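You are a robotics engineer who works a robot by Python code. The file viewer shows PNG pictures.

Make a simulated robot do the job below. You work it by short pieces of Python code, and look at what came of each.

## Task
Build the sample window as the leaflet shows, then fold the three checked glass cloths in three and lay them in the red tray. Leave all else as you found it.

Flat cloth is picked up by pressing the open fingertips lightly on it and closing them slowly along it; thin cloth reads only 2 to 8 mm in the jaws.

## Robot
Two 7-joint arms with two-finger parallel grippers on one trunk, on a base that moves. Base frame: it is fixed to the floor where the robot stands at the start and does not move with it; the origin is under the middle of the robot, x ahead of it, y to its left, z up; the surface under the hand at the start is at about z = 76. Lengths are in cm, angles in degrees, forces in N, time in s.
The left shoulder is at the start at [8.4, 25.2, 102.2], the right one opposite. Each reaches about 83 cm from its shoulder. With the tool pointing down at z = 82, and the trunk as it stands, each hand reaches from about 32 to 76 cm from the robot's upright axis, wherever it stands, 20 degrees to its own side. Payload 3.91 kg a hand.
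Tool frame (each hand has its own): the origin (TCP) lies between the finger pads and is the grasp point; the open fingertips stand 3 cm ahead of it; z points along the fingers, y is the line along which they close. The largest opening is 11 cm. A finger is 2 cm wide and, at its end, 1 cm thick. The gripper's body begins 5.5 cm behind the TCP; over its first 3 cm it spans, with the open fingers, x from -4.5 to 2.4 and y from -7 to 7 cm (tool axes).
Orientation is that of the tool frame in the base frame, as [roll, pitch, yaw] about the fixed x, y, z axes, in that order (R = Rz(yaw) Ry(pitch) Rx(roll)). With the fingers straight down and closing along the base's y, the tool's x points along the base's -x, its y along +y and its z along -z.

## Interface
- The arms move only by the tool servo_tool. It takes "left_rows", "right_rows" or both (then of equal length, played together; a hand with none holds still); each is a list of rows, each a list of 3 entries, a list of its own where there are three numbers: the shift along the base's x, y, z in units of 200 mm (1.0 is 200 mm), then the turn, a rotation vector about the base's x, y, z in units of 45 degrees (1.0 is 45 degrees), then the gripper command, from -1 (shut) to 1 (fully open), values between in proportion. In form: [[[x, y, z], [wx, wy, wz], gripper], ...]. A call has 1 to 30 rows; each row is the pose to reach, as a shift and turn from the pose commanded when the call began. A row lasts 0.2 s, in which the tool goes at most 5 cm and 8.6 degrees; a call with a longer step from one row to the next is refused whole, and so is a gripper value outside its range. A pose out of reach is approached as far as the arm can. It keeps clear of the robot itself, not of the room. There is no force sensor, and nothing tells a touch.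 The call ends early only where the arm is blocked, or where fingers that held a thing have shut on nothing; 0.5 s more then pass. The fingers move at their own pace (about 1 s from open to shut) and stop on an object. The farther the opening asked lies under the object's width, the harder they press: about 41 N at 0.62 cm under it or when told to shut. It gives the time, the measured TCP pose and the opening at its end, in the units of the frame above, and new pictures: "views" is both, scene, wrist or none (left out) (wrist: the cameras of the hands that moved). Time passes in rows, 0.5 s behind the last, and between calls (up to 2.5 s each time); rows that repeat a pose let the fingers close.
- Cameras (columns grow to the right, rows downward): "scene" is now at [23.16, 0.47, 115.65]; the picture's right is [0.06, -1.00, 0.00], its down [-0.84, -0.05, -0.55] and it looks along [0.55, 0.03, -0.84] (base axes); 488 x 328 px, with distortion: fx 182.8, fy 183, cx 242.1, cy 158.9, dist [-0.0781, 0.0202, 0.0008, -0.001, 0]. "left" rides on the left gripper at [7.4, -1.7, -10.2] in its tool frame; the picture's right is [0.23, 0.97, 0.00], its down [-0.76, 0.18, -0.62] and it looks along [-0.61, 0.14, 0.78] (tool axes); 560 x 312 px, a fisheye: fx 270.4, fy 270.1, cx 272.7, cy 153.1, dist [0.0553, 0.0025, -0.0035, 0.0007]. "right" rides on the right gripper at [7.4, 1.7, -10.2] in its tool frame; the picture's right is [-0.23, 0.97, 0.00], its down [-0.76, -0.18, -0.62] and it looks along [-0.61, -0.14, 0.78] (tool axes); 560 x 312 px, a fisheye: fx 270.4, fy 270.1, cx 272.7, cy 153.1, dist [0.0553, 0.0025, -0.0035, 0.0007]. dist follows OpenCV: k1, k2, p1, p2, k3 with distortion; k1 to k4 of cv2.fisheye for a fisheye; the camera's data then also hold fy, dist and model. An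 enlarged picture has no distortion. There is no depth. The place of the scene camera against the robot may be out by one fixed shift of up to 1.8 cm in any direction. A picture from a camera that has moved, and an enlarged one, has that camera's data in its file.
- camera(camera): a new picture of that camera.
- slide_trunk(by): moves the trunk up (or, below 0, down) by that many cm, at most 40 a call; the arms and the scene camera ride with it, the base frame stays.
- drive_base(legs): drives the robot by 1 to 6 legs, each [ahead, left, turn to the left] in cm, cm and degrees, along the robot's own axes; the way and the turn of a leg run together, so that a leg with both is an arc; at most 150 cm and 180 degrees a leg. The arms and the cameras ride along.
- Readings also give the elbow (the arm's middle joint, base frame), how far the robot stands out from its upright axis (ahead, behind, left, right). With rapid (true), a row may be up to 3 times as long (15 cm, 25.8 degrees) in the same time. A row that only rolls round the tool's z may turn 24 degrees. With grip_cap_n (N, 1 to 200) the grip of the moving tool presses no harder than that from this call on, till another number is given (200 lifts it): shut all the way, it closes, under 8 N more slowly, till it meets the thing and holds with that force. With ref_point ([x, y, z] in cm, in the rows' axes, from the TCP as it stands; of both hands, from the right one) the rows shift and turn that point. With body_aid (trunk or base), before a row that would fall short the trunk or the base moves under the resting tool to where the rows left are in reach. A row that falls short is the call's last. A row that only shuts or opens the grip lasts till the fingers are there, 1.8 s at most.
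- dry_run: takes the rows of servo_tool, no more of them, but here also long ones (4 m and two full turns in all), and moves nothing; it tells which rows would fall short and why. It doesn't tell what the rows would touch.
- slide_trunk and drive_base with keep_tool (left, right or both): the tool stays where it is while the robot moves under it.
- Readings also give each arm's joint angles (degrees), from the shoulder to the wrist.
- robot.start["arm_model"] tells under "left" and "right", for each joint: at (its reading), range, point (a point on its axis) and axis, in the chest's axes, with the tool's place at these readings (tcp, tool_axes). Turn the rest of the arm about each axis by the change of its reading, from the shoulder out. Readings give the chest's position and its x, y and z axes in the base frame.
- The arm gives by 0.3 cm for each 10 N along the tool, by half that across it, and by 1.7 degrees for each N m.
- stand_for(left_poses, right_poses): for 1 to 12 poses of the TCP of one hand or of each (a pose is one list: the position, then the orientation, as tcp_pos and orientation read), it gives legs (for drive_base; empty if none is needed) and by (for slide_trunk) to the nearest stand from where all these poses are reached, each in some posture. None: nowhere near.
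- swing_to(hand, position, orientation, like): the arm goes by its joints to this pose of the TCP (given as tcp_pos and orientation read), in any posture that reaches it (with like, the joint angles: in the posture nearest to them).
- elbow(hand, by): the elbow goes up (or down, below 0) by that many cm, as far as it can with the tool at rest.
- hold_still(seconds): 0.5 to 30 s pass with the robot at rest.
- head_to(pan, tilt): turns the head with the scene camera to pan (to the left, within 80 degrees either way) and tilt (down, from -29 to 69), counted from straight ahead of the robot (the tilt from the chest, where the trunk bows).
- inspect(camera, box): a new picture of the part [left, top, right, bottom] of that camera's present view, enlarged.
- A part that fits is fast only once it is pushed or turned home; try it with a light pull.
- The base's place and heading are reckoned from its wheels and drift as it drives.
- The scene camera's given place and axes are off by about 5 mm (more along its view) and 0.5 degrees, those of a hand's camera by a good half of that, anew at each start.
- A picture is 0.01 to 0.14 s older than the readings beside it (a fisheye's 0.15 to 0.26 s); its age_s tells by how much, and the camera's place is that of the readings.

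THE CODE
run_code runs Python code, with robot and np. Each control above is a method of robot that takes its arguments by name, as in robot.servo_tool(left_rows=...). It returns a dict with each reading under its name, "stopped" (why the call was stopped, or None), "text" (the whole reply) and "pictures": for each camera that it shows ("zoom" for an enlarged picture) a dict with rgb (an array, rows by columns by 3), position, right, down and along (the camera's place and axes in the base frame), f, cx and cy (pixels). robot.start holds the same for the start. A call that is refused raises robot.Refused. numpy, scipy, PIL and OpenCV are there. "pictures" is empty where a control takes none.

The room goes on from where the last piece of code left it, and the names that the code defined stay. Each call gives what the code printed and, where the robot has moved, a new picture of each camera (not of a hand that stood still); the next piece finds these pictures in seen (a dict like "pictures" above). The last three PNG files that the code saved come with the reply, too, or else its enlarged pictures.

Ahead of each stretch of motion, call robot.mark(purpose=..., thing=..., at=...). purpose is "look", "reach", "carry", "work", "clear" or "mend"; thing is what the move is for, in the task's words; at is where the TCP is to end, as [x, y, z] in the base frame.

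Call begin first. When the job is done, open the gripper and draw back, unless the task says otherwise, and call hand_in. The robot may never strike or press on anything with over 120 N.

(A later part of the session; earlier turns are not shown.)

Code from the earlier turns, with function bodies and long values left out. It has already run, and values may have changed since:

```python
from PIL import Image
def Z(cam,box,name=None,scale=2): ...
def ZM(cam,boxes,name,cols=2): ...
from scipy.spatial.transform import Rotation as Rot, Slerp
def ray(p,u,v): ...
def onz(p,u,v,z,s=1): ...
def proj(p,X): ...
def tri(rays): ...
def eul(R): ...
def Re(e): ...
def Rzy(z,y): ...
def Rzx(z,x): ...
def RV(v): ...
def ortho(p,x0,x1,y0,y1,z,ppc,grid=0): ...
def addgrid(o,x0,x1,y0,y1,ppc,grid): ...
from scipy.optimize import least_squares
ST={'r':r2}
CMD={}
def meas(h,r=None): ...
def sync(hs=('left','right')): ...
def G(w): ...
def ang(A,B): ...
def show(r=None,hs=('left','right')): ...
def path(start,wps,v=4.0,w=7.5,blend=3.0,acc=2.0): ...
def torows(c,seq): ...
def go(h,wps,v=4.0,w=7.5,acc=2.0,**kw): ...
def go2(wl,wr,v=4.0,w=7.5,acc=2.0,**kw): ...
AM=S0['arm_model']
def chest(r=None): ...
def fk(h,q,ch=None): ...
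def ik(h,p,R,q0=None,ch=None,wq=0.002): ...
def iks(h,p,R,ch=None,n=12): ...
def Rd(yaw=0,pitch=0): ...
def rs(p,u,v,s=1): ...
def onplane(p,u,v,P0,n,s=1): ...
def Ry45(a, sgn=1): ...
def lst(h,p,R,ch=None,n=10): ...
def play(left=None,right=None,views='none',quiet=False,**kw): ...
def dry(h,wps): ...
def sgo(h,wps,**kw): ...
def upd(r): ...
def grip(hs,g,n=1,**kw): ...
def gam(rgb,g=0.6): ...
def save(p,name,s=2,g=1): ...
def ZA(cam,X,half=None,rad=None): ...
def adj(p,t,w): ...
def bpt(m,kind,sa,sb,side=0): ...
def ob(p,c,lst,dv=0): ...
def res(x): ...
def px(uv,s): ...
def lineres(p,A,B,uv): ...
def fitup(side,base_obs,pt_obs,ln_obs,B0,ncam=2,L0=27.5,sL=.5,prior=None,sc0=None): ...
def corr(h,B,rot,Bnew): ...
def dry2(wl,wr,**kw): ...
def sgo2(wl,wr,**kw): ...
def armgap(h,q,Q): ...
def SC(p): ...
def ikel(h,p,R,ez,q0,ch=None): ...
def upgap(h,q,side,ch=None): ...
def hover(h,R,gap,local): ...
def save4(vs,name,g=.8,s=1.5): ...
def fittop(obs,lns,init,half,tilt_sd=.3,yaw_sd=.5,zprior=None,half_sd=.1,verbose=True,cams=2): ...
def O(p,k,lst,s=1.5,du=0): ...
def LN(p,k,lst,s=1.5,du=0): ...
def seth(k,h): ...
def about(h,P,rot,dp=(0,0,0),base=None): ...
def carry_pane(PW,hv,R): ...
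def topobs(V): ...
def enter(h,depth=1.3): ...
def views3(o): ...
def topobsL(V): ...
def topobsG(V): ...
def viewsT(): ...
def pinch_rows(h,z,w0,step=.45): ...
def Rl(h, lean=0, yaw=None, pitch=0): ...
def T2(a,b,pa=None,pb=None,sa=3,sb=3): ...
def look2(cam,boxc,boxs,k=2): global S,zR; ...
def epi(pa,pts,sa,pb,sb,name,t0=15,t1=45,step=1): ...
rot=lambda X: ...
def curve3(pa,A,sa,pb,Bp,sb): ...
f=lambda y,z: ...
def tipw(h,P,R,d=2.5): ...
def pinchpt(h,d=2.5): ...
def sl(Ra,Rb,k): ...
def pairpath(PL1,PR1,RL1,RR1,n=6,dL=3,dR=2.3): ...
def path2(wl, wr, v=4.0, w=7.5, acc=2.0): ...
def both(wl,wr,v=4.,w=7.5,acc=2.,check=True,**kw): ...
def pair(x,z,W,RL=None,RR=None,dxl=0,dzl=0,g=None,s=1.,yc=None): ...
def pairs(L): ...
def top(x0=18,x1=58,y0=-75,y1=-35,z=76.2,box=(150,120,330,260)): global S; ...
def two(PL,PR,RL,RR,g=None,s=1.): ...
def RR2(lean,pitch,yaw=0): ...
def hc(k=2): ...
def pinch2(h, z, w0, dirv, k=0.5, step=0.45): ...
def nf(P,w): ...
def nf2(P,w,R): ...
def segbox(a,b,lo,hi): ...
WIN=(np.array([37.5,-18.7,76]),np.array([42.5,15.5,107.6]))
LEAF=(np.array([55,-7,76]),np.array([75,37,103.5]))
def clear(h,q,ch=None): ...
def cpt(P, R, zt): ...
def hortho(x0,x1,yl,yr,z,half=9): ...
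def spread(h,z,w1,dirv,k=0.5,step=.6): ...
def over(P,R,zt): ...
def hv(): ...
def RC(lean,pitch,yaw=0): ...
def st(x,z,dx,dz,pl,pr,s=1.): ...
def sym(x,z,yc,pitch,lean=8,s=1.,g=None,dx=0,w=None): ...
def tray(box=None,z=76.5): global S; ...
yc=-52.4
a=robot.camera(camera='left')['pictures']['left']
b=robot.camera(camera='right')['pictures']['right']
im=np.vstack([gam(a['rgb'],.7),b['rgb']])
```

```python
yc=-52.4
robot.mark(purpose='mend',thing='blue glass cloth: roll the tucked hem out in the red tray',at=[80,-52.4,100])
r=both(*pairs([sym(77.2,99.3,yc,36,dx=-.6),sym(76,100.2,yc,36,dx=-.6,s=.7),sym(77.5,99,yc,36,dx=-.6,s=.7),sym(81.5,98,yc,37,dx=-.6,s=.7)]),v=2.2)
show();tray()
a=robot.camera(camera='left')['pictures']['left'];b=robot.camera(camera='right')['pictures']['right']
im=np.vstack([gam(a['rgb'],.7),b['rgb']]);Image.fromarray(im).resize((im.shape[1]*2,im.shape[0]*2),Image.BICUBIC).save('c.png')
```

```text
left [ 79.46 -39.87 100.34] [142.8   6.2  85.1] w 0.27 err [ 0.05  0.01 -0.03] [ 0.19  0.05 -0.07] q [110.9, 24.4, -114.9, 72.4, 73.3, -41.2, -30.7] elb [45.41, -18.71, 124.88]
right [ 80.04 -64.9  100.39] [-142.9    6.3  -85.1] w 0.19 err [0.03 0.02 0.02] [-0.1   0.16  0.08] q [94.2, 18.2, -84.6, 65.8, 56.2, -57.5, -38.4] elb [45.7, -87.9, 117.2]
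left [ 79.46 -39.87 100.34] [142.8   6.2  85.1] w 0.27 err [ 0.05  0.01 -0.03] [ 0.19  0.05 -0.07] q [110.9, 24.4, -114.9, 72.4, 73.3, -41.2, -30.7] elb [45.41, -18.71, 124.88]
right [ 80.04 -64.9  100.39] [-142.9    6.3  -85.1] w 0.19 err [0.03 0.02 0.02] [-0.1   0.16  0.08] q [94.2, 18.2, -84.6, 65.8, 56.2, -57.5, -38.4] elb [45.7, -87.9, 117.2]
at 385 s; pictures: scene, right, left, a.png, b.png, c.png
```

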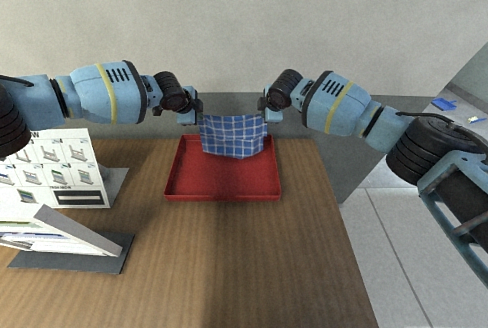

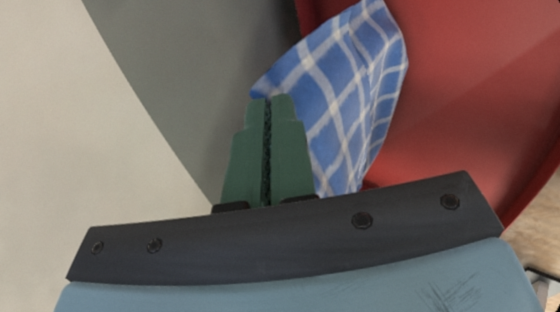

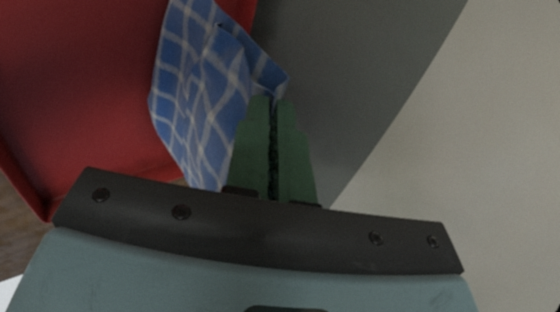

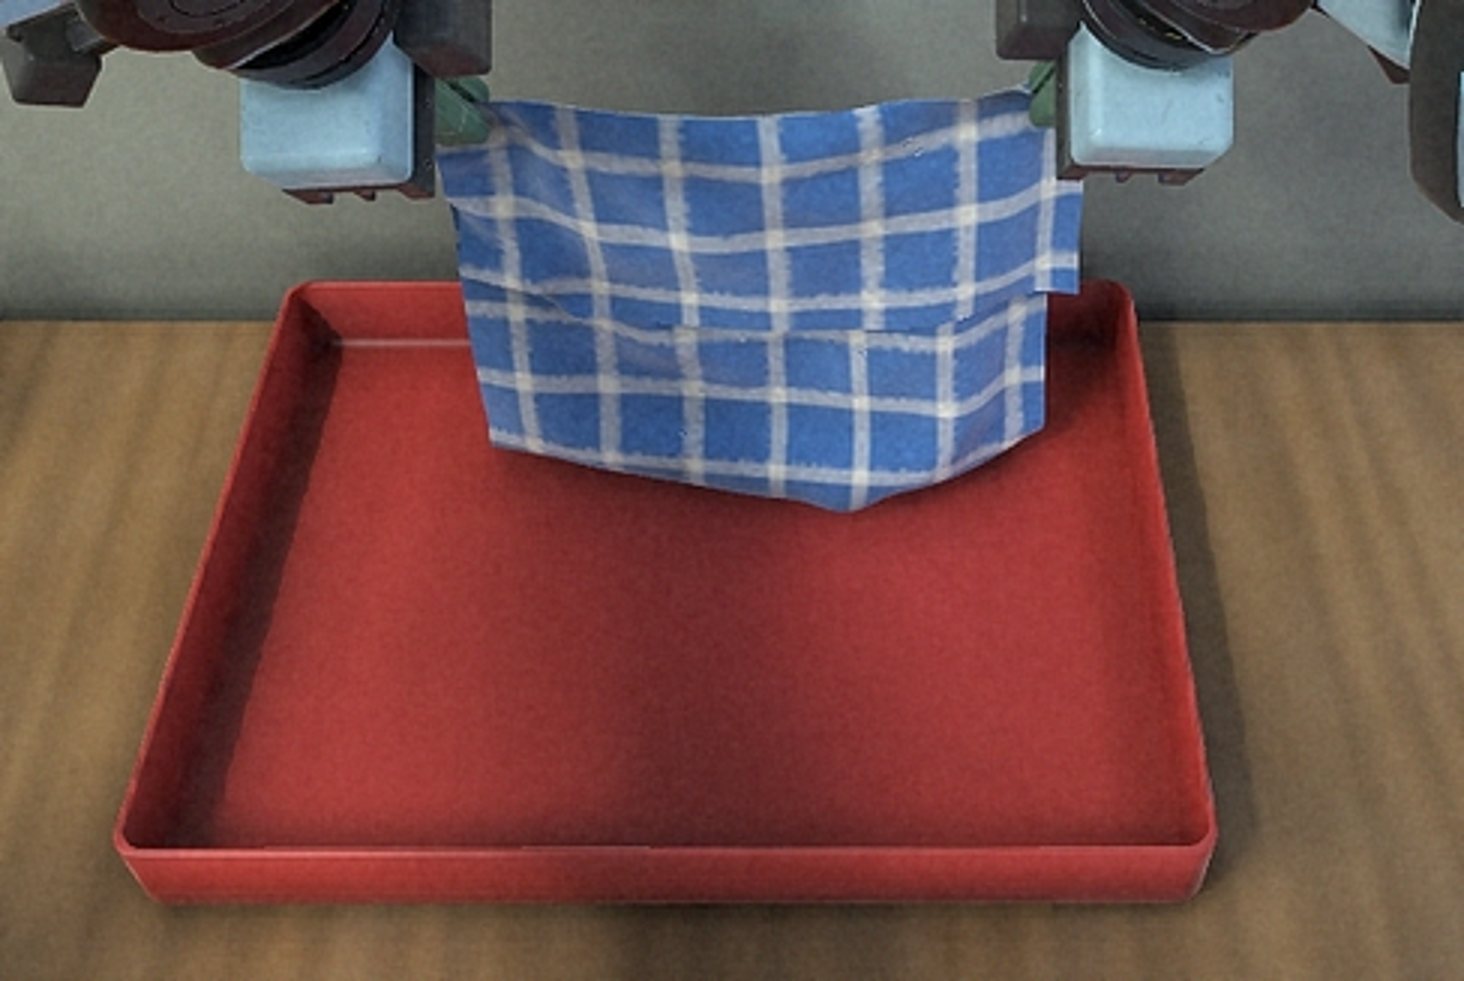

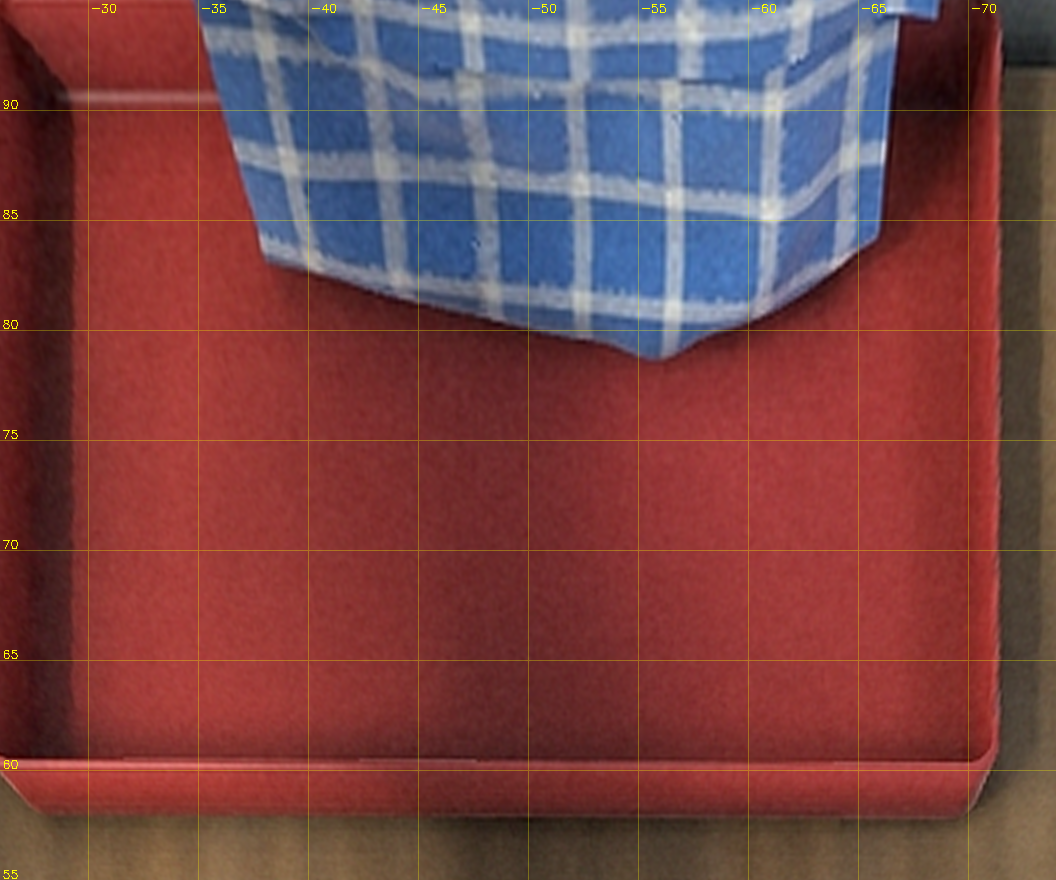

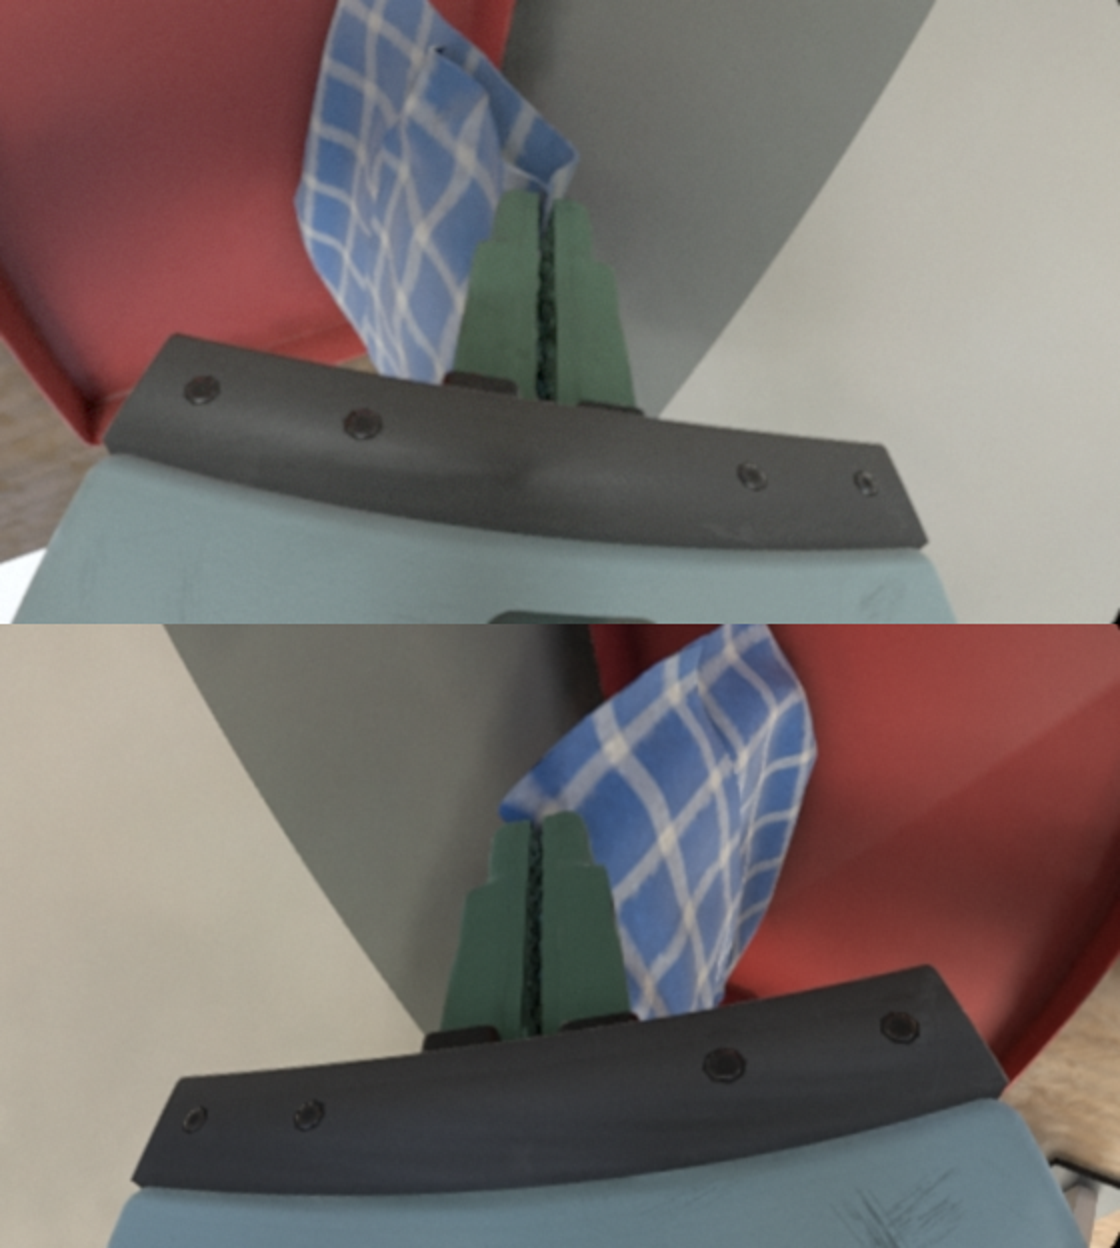

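```python
L=[sym(79,101,yc,35,dx=-.6),sym(68,101.5,yc,28,dx=-.6),sym(65.5,100,yc,27,dx=-.6,s=.7),sym(68,96.5,yc,29,dx=-.6,s=.7),sym(73,94.8,yc,32,dx=-.6,s=.8),sym(83.5,94.3,yc,40,dx=-.6,s=.8)]
q=np.array(ST['r']['left_joints'] if 'left_joints' in ST['r'] else meas('left')[3]) if False else None
print([k for k in ST['r'].keys()])
```

```text
['stopped', 'text', 'clock', 'left_tcp_pos', 'left_orientation', 'left_width', 'left_joint angles', 'left_elbow', 'right_tcp_pos', 'right_orientation', 'right_width', 'right_joint angles', 'right_elbow', "left joints allow a turn about the tool's z of", "right joints allow a turn about the tool's z of", 'trunk travel left (down, up)', 'robot x, y, heading', 'stands out', 'chest position', 'chest axes', 'head pan, tilt', 'pictures']
at 385 s; pictures: none, as the robot has not moved
```

```python
def chk(L):
    q=ST['r']['left_joint angles'];m=[]
    for a,b in L:
        q,e=ik('left',np.array(a[0]),a[1],q);m.append((round(e,2),clear('left',q)))
    print(m);return min(c[0] for e,c in m),min(c[1] for e,c in m)
c=chk(L)
if min(c)>11:
    robot.mark(purpose='mend',thing='blue glass cloth: drag its hem flat in the red tray',at=[81.5,-52.4,96.6])
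    r=both(*pairs(L),v=2.8)
    show();print(clear('left',ST['r']['left_joint angles']));tray()
```

```text
[(0.0, [np.float64(18.6), np.float64(26.8)]), (0.0, [np.float64(19.6), np.float64(28.1)]), (0.0, [np.float64(18.5), np.float64(27.6)]), (0.0, [np.float64(16.4), np.float64(25.3)]), (0.0, [np.float64(15.8), np.float64(24.1)]), (0.0, [np.float64(14.9), np.float64(23.9)])]
left [ 81.35 -39.95  96.5 ] [139.9   6.2  84.6] w 0.27 err [ 0.06 -0.07 -0.08] [-0.06  0.18 -0.26] q [106.3, 21.2, -117.0, 65.5, 69.6, -34.7, -29.1] elb [46.0, -20.5, 122.4]
right [ 81.93 -64.94  96.59] [-139.7    6.3  -84.7] w 0.19 err [ 0.04 -0.02  0.01] [ 0.18 -0.01  0.14] q [90.7, 15.2, -85.8, 58.4, 52.6, -49.7, -39.2] elb [45.59, -86.3, 115.21]
left [ 81.35 -39.95  96.5 ] [139.9   6.2  84.6] w 0.27 err [ 0.06 -0.07 -0.08] [-0.06  0.18 -0.26] q [106.3, 21.2, -117.0, 65.5, 69.6, -34.7, -29.1] elb [46.0, -20.5, 122.4]
right [ 81.93 -64.94  96.59] [-139.7    6.3  -84.7] w 0.19 err [ 0.04 -0.02  0.01] [ 0.18 -0.01  0.14] q [90.7, 15.2, -85.8, 58.4, 52.6, -49.7, -39.2] elb [45.59, -86.3, 115.21]
[np.float64(15.1), np.float64(24.0)]
at 390 s; pictures: scene, right, left, a.png, b.png
```

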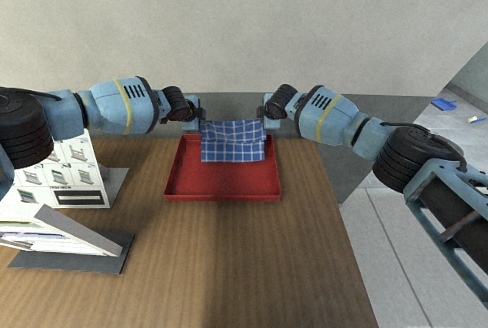

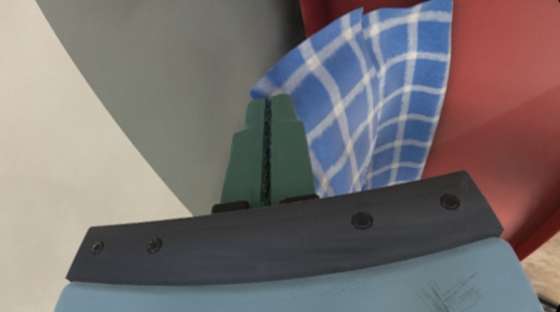

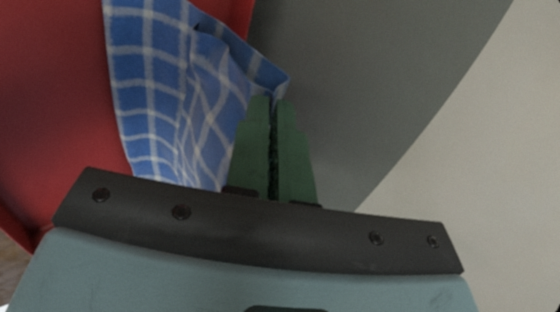

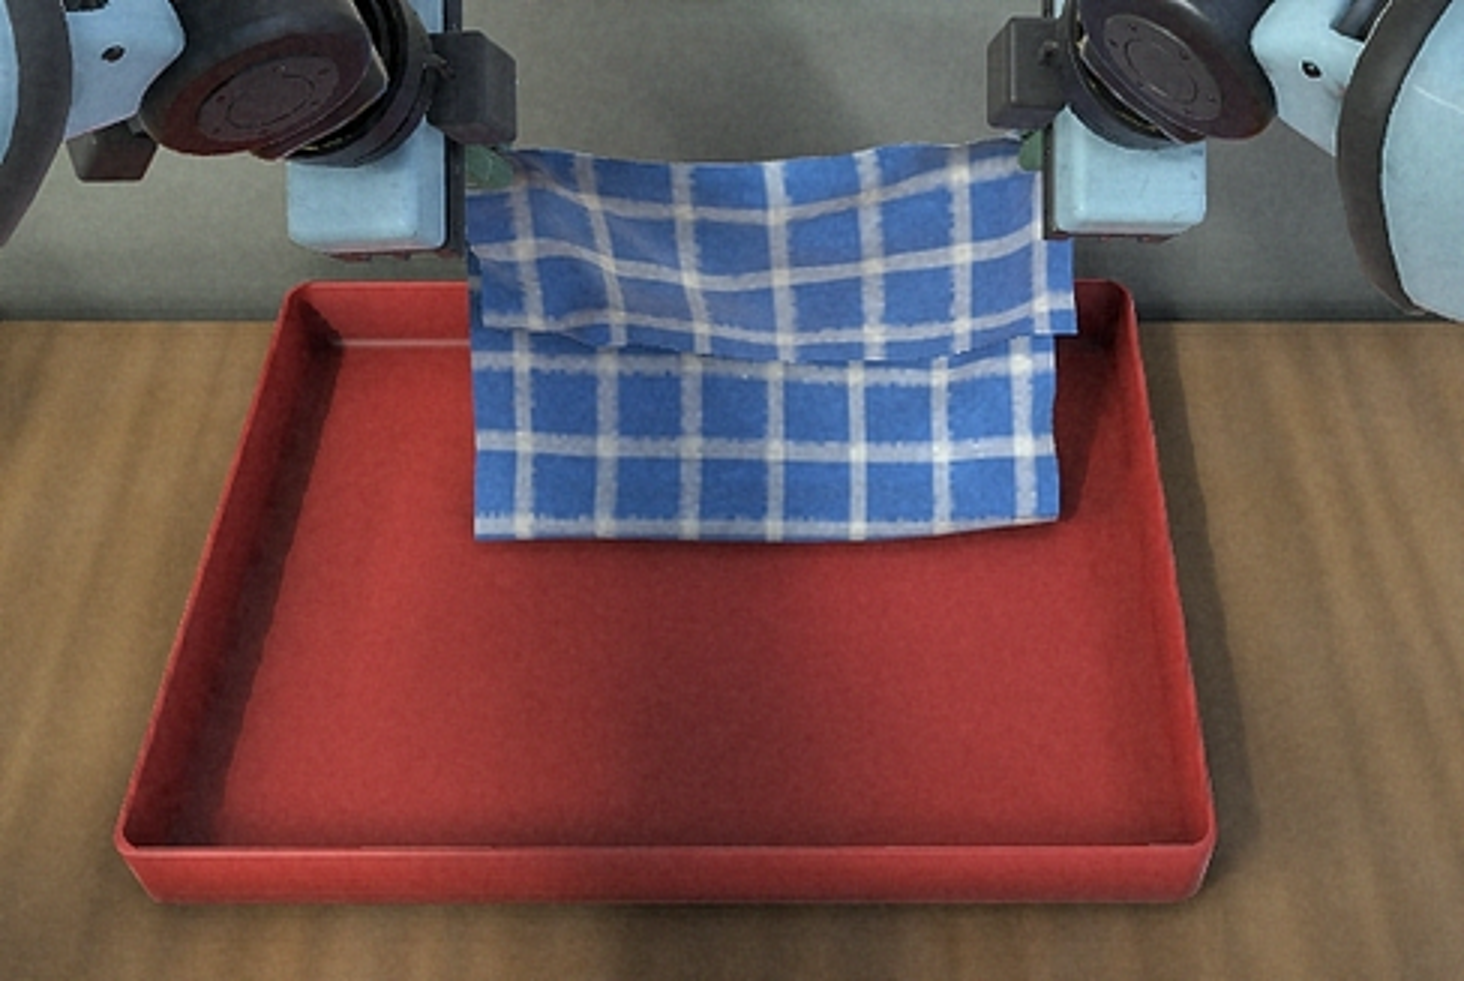

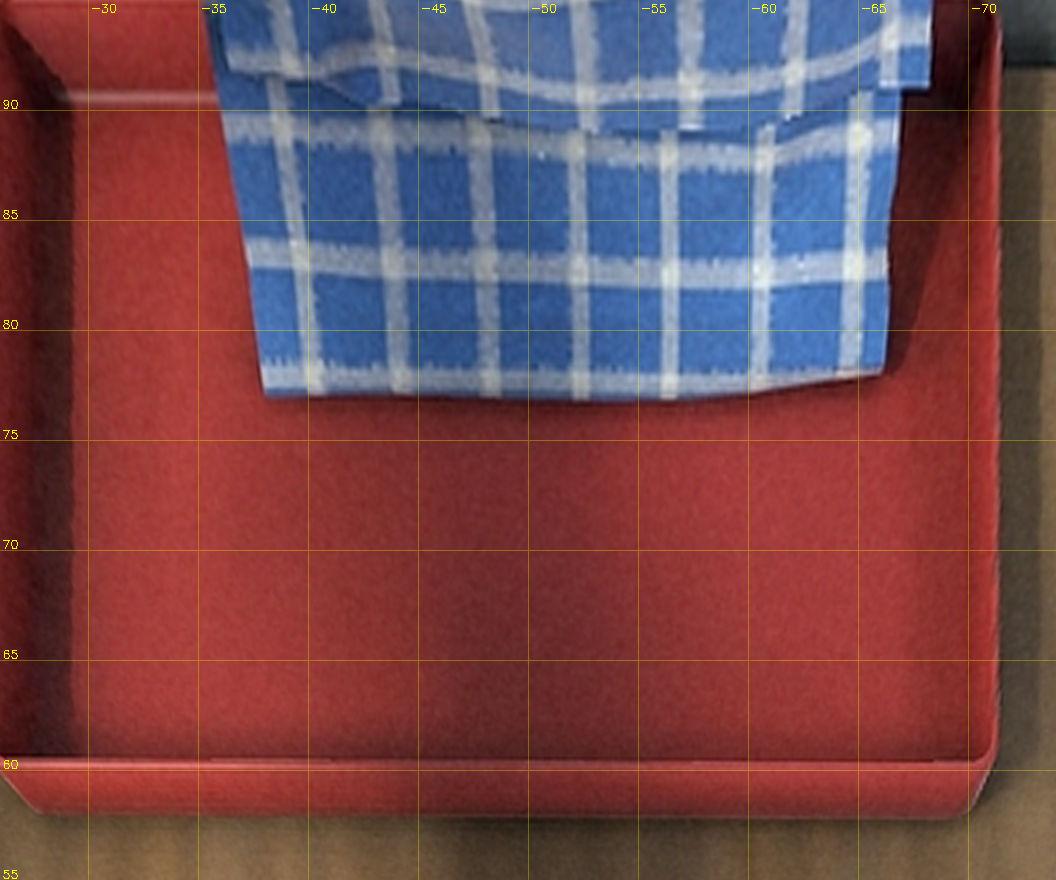

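```python
L=[sym(80,101,yc,36,dx=-.6),sym(72,105,yc,30,dx=-.6),sym(57,105.5,yc,22,dx=-.6),sym(53.5,103.5,yc,20,dx=-.6,s=.6),sym(54,100.2,yc,20,dx=-.6,s=.6),sym(61,98.7,yc,24,dx=-.6,s=.7),sym(67,94.8,yc,28,dx=-.6,s=.7),sym(72,91,yc,32,dx=-.6,s=.7),sym(79,90.8,yc,37,dx=-.6,s=.7),sym(85,92.5,yc,42,dx=-.6,s=.7)]
c=chk(L)
if min(c)>11:
    robot.mark(purpose='mend',thing='blue glass cloth: draw its hem flat over the rim into the red tray',at=[83,-52.4,94.7])
    r=both(*pairs(L),v=3.2)
    show();print(clear('left',ST['r']['left_joint angles']));tray()
```

```text
[(0.0, [np.float64(18.7), np.float64(27.0)]), (0.0, [np.float64(21.4), np.float64(29.9)]), (0.0, [np.float64(22.4), np.float64(32.6)]), (0.0, [np.float64(21.1), np.float64(32.1)]), (0.0, [np.float64(18.7), np.float64(30.0)]), (0.0, [np.float64(17.8), np.float64(27.9)]), (0.0, [np.float64(15.8), np.float64(25.0)]), (0.0, [np.float64(14.0), np.float64(22.8)]), (0.0, [np.float64(14.1), np.float64(22.7)]), (0.0, [np.float64(14.1), np.float64(23.7)])]
left [ 82.76 -39.9   94.65] [137.9   5.7  84.4] w 0.27 err [ 0.05 -0.02 -0.06] [ 0.25  0.15 -0.25] q [104.5, 18.4, -119.3, 60.0, 68.8, -30.7, -28.6] elb [46.39, -21.98, 121.12]
right [ 83.34 -64.85  94.71] [-137.9    6.   -84.4] w 0.15 err [0.03 0.07 0.  ] [0.05 0.18 0.25] q [90.1, 12.5, -87.9, 52.0, 52.6, -44.5, -40.3] elb [45.7, -84.68, 114.49]
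left [ 82.76 -39.9   94.65] [137.9   5.7  84.4] w 0.27 err [ 0.05 -0.02 -0.06] [ 0.25  0.15 -0.25] q [104.5, 18.4, -119.3, 60.0, 68.8, -30.7, -28.6] elb [46.39, -21.98, 121.12]
right [ 83.34 -64.85  94.71] [-137.9    6.   -84.4] w 0.15 err [0.03 0.07 0.  ] [0.05 0.18 0.25] q [90.1, 12.5, -87.9, 52.0, 52.6, -44.5, -40.3] elb [45.7, -84.68, 114.49]
[np.float64(14.3), np.float64(23.8)]
at 397 s; pictures: scene, right, left, a.png, b.png
```

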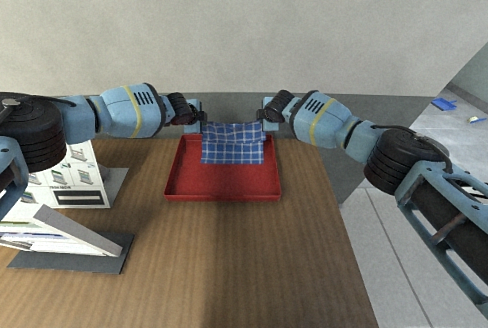

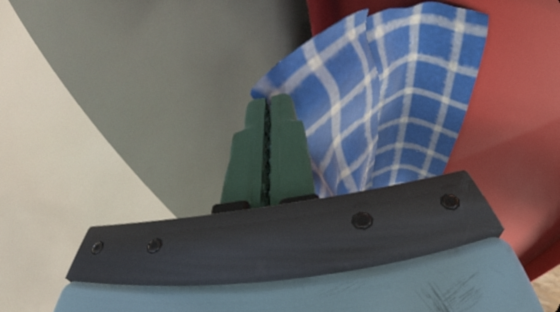

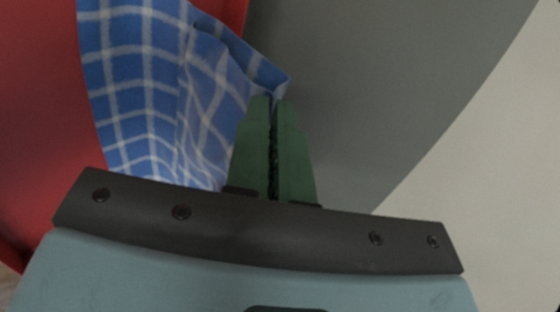

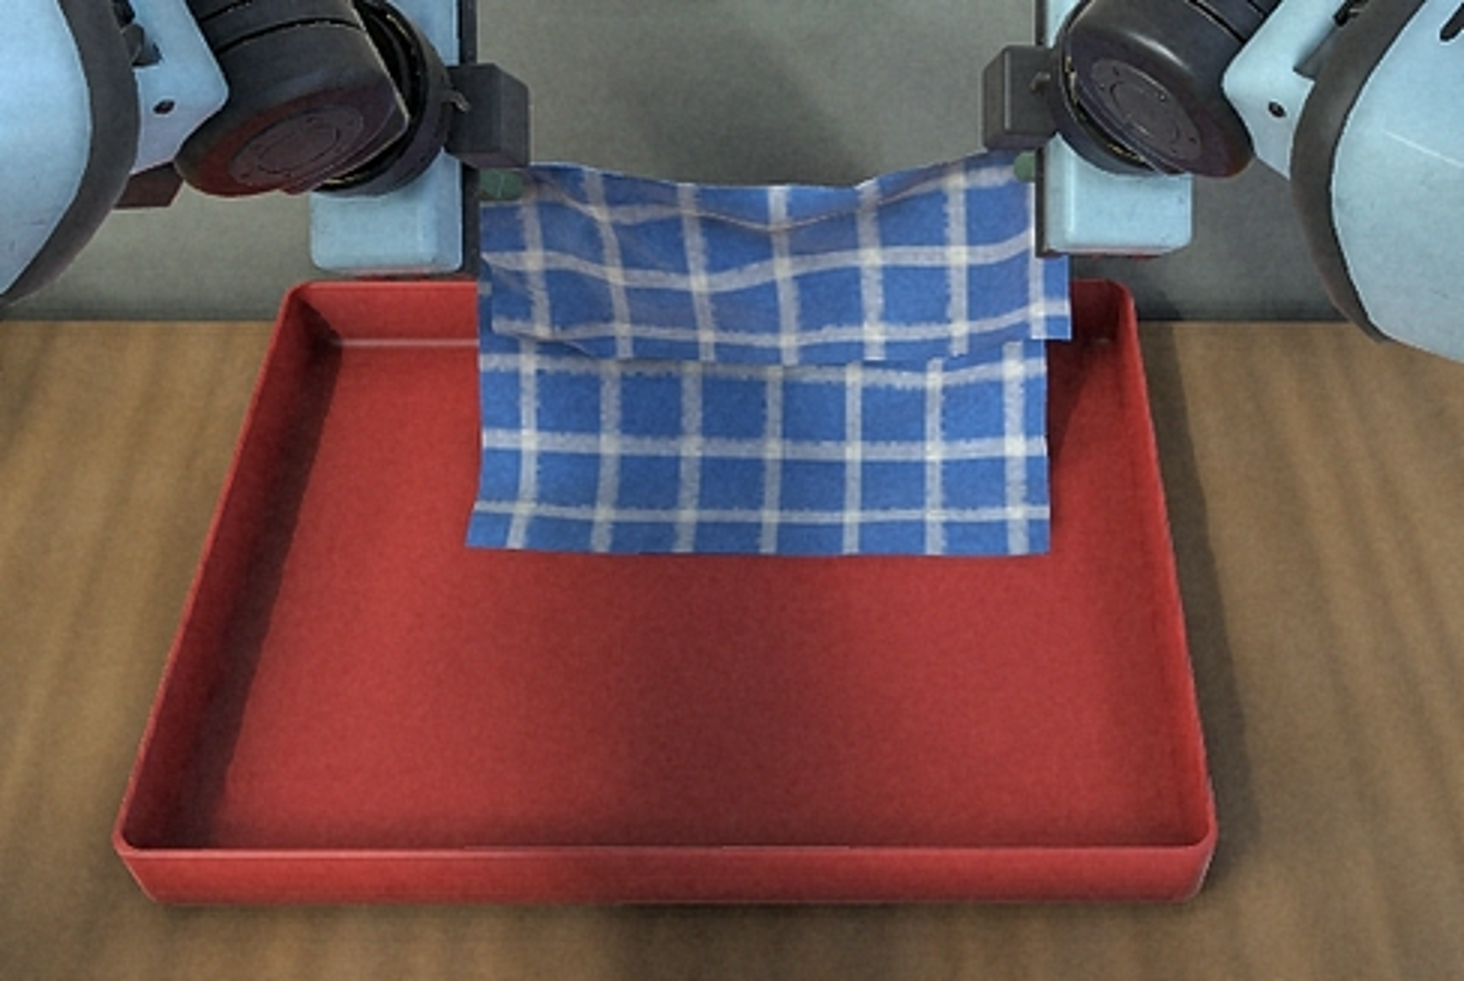

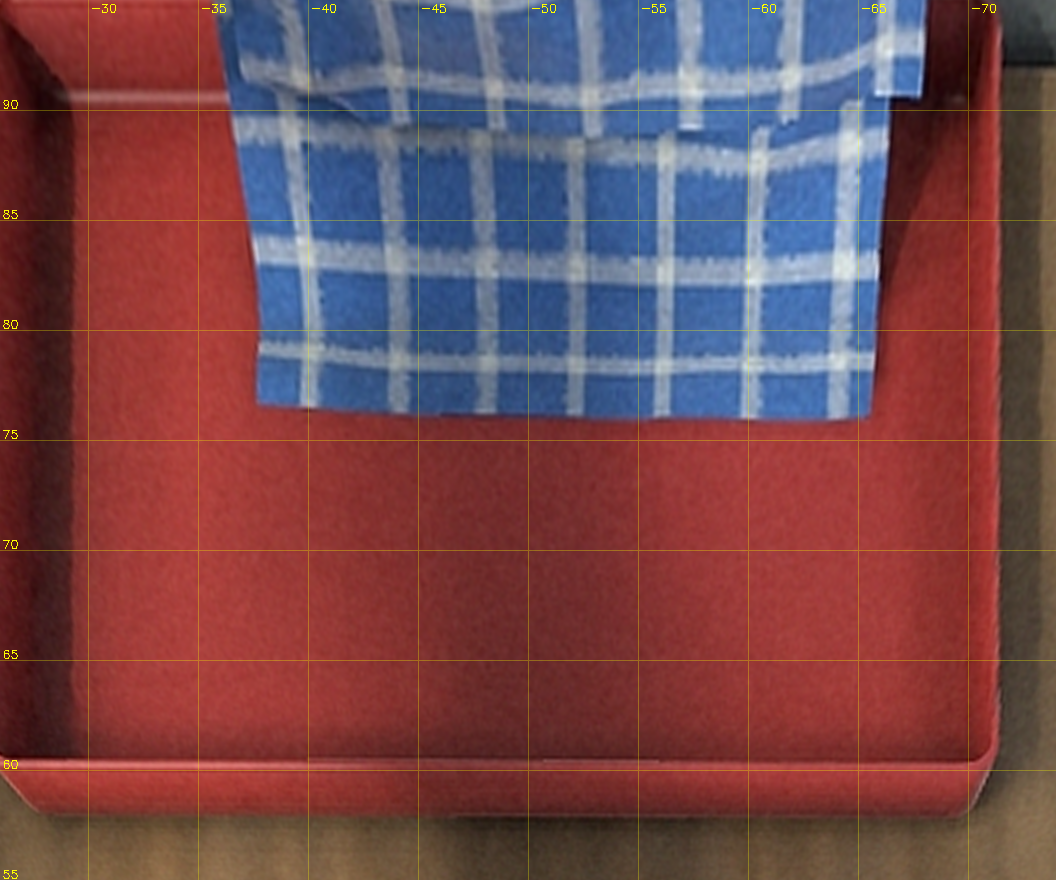

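```python
L=[sym(86.8,92,yc,44,dx=-.6),sym(88.4,88.5,yc,46,dx=-.6),sym(88.6,86.2,yc,46,dx=-.6,s=.8),sym(84.5,82,yc,41,dx=-.6),sym(80.3,78.3,yc,36,dx=-.6,s=.8)]
c=chk(L)
a,b=path2(*pairs(L),2.5,7.5);print(dry2(a,b))
print(WIN,LEAF)
```

```text
[(0.0, [np.float64(13.6), np.float64(23.9)]), (0.0, [np.float64(12.1), np.float64(23.9)]), (0.0, [np.float64(11.7), np.float64(24.3)]), (0.0, [np.float64(9.7), np.float64(22.4)]), (0.0, [np.float64(8.0), np.float64(21.0)])]
True
(array([ 37.5, -18.7,  76. ]), array([ 42.5,  15.5, 107.6])) (array([55, -7, 76]), array([ 75. ,  37. , 103.5]))
at 397 s; pictures: scene
```

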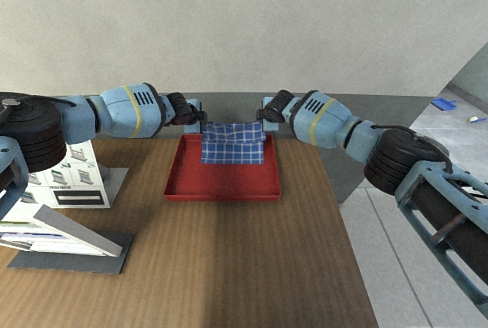

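```python
print(ST['r']['chest position'],ST['r']['trunk travel left (down, up)'])
def ikel(h,p,R,q0,ez,ch=None):
    m=AM[h];lo,hi=np.array(m['range']).T
    def f(q):
        a,B,pts=fk(h,q,ch);return np.r_[a-p,np.degrees(Rot.from_matrix(B@R.T).as_rotvec())*.3,.05*(pts[3][2]-ez)]
    s=least_squares(f,np.clip(q0,lo+.1,hi-.1),bounds=(lo,hi),max_nfev=100);return s.x,np.linalg.norm(s.fun[:6])
q0=np.array(ST['r']['left_joint angles'])
print(AM['left']['range'])
a=L[-1][0]
for ez in (110,113,116,119,122):
    q,e=ikel('left',np.array(a[0]),a[1],q0,ez);print(ez,round(e,2),np.round(q),np.round(fk('left',q)[2][3],1),clear('left',q))
q,e=ik('left',np.array(a[0]),a[1],q0);print(np.round(q),np.round(fk('left',q)[2][3],1))
for ez in (121,124,127,130):
    q,e=ikel('left',*CMD['left'][:2],q0,ez);print(ez,round(e,2),np.round(q),np.round(fk('left',q)[2][3],1),clear('left',q))
    for aa,bb in L: q,e=ik('left',np.array(aa[0]),aa[1],q)
    print('   end',np.round(fk('left',q)[2][3],1),clear('left',q))
```

```text
[11.93, -54.98, 123.33] [-48.2, 3.3]
[[-66.0, 170.0], [-23.0, 147.0], [-147.0, 147.0], [2.0, 144.0], [-164.0, 164.0], [-115.0, 115.0], [-172.0, 172.0]]
110 0.0 [  83.   18. -101.   53.   55.  -33.  -34.] [ 44.  -22.5 110. ] [np.float64(4.7), np.float64(19.7)]
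113 0.0 [  90.   15. -119.   53.   63.  -26.  -26.] [ 45.4 -23.7 113. ] [np.float64(7.9), np.float64(20.9)]
116 0.0 [  97.   10. -139.   53.   72.  -17.  -16.] [ 46.5 -26.2 116. ] [np.float64(11.9), np.float64(23.4)]
119 0.01 [  99.    7. -147.   53.   75.  -13.  -11.] [ 46.8 -27.5 117. ] [np.float64(13.4), np.float64(24.6)]
122 0.02 [  99.    7. -147.   53.   75.  -13.  -11.] [ 46.8 -27.5 117. ] [np.float64(13.4), np.float64(24.6)]
[  91.   15. -121.   53.   64.  -25.  -24.] [ 45.5 -23.9 113.4]
121 0.0 [ 104.   19. -118.   60.   68.  -31.  -28.] [ 46.4 -21.8 121. ] [np.float64(14.1), np.float64(23.7)]
   end [ 45.4 -23.7 113. ] [np.float64(7.9), np.float64(20.9)]
124 0.0 [ 111.   14. -134.   60.   76.  -23.  -22.] [ 46.9 -23.9 124. ] [np.float64(17.3), np.float64(26.3)]
   end [ 46.2 -25.2 115.1] [np.float64(10.6), np.float64(22.5)]
127 0.0 [ 115.    9. -147.   60.   84.  -16.  -19.] [ 47.1 -26.3 126.1] [np.float64(19.5), np.float64(28.4)]
   end [ 46.7 -26.8 116.5] [np.float64(12.7), np.float64(24.0)]
130 0.01 [ 115.    9. -147.   60.   84.  -16.  -19.] [ 47.1 -26.3 126.1] [np.float64(19.5), np.float64(28.4)]
   end [ 46.7 -26.8 116.5] [np.float64(12.7), np.float64(24.0)]
at 397 s; pictures: none, as the robot has not moved
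```

```python
robot.mark(purpose='work',thing='blue glass cloth: lay the first third in the red tray',at=[86.5,-52.4,88.3])
upd(robot.elbow(hand='left',by=3.8));print(ST['r']['left_elbow'],ST['r']['left_tcp_pos'],CMD['left'][0])
c=chk(L)
r=both(*pairs(L[:3]),v=2.2)
print(clear('left',ST['r']['left_joint angles']));tray();hc()
```

```text
[47.01, -24.52, 124.5] [82.79, -39.89, 94.68] [ 82.79 -39.89  94.68]
[(0.0, [np.float64(17.0), np.float64(26.6)]), (0.0, [np.float64(14.5), np.float64(25.6)]), (0.0, [np.float64(13.3), np.float64(25.4)]), (0.0, [np.float64(12.3), np.float64(24.1)]), (0.0, [np.float64(11.2), np.float64(22.9)])]
DRY right hand would fall short: row 5 (row 5: the arm is stretched; short by 0.5 cm and 0.0 degrees; the last pose is in reach with the trunk moved by -10.0 cm; with body_aid the robot looks for a place from which the rows are in reach)
Traceback (most recent call last):
  File "code199", line 4, in <module>
    r=both(*pairs(L[:3]),v=2.2)
  File "code139", line 25, in both
    if check: assert dry2(a,b),'dry'
                     ~~~~^^^^^
AssertionError: dry
at 398 s; pictures: scene
```

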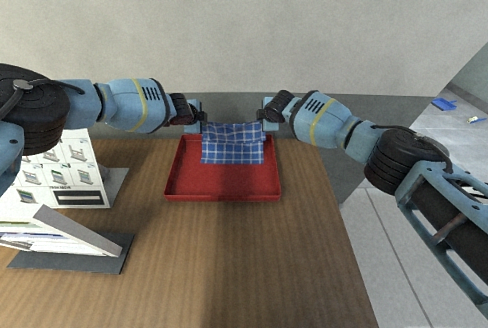

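```python
L=[sym(86.8,92,yc,46,dx=-.6),sym(88.3,88.6,yc,50,dx=-.6),sym(88.4,86.4,yc,51,dx=-.6,s=.8),sym(84.5,82,yc,43,dx=-.6),sym(80.3,78.3,yc,36,dx=-.6,s=.8)]
c=chk(L)
r=both(*pairs(L[:3]),v=2.2)
print(clear('left',ST['r']['left_joint angles']));tray();hc()
```

```text
[(0.0, [np.float64(16.8), np.float64(26.3)]), (0.0, [np.float64(13.9), np.float64(24.9)]), (0.0, [np.float64(12.7), np.float64(24.5)]), (0.0, [np.float64(12.0), np.float64(23.8)]), (0.0, [np.float64(11.2), np.float64(22.9)])]
left [ 85.76 -39.88  88.28] [128.5   5.   83.9] w 0.27 err [-0.03  0.    0.01] [ 0.   -0.23  0.15] q [94.5, 10.3, -124.1, 42.2, 50.1, -17.4, -11.3] elb [46.41, -26.5, 115.12]
right [ 86.39 -64.79  88.33] [-128.4    5.   -84.2] w 0.15 err [-0.    0.13  0.06] [ 0.01 -0.33 -0.46] q [83.2, 1.3, -89.0, 27.7, 44.0, -24.9, -39.8] elb [44.71, -78.1, 110.52]
[np.float64(11.5), np.float64(23.6)]
at 400 s; pictures: scene, right, left, a.png, b.png, c.png
```

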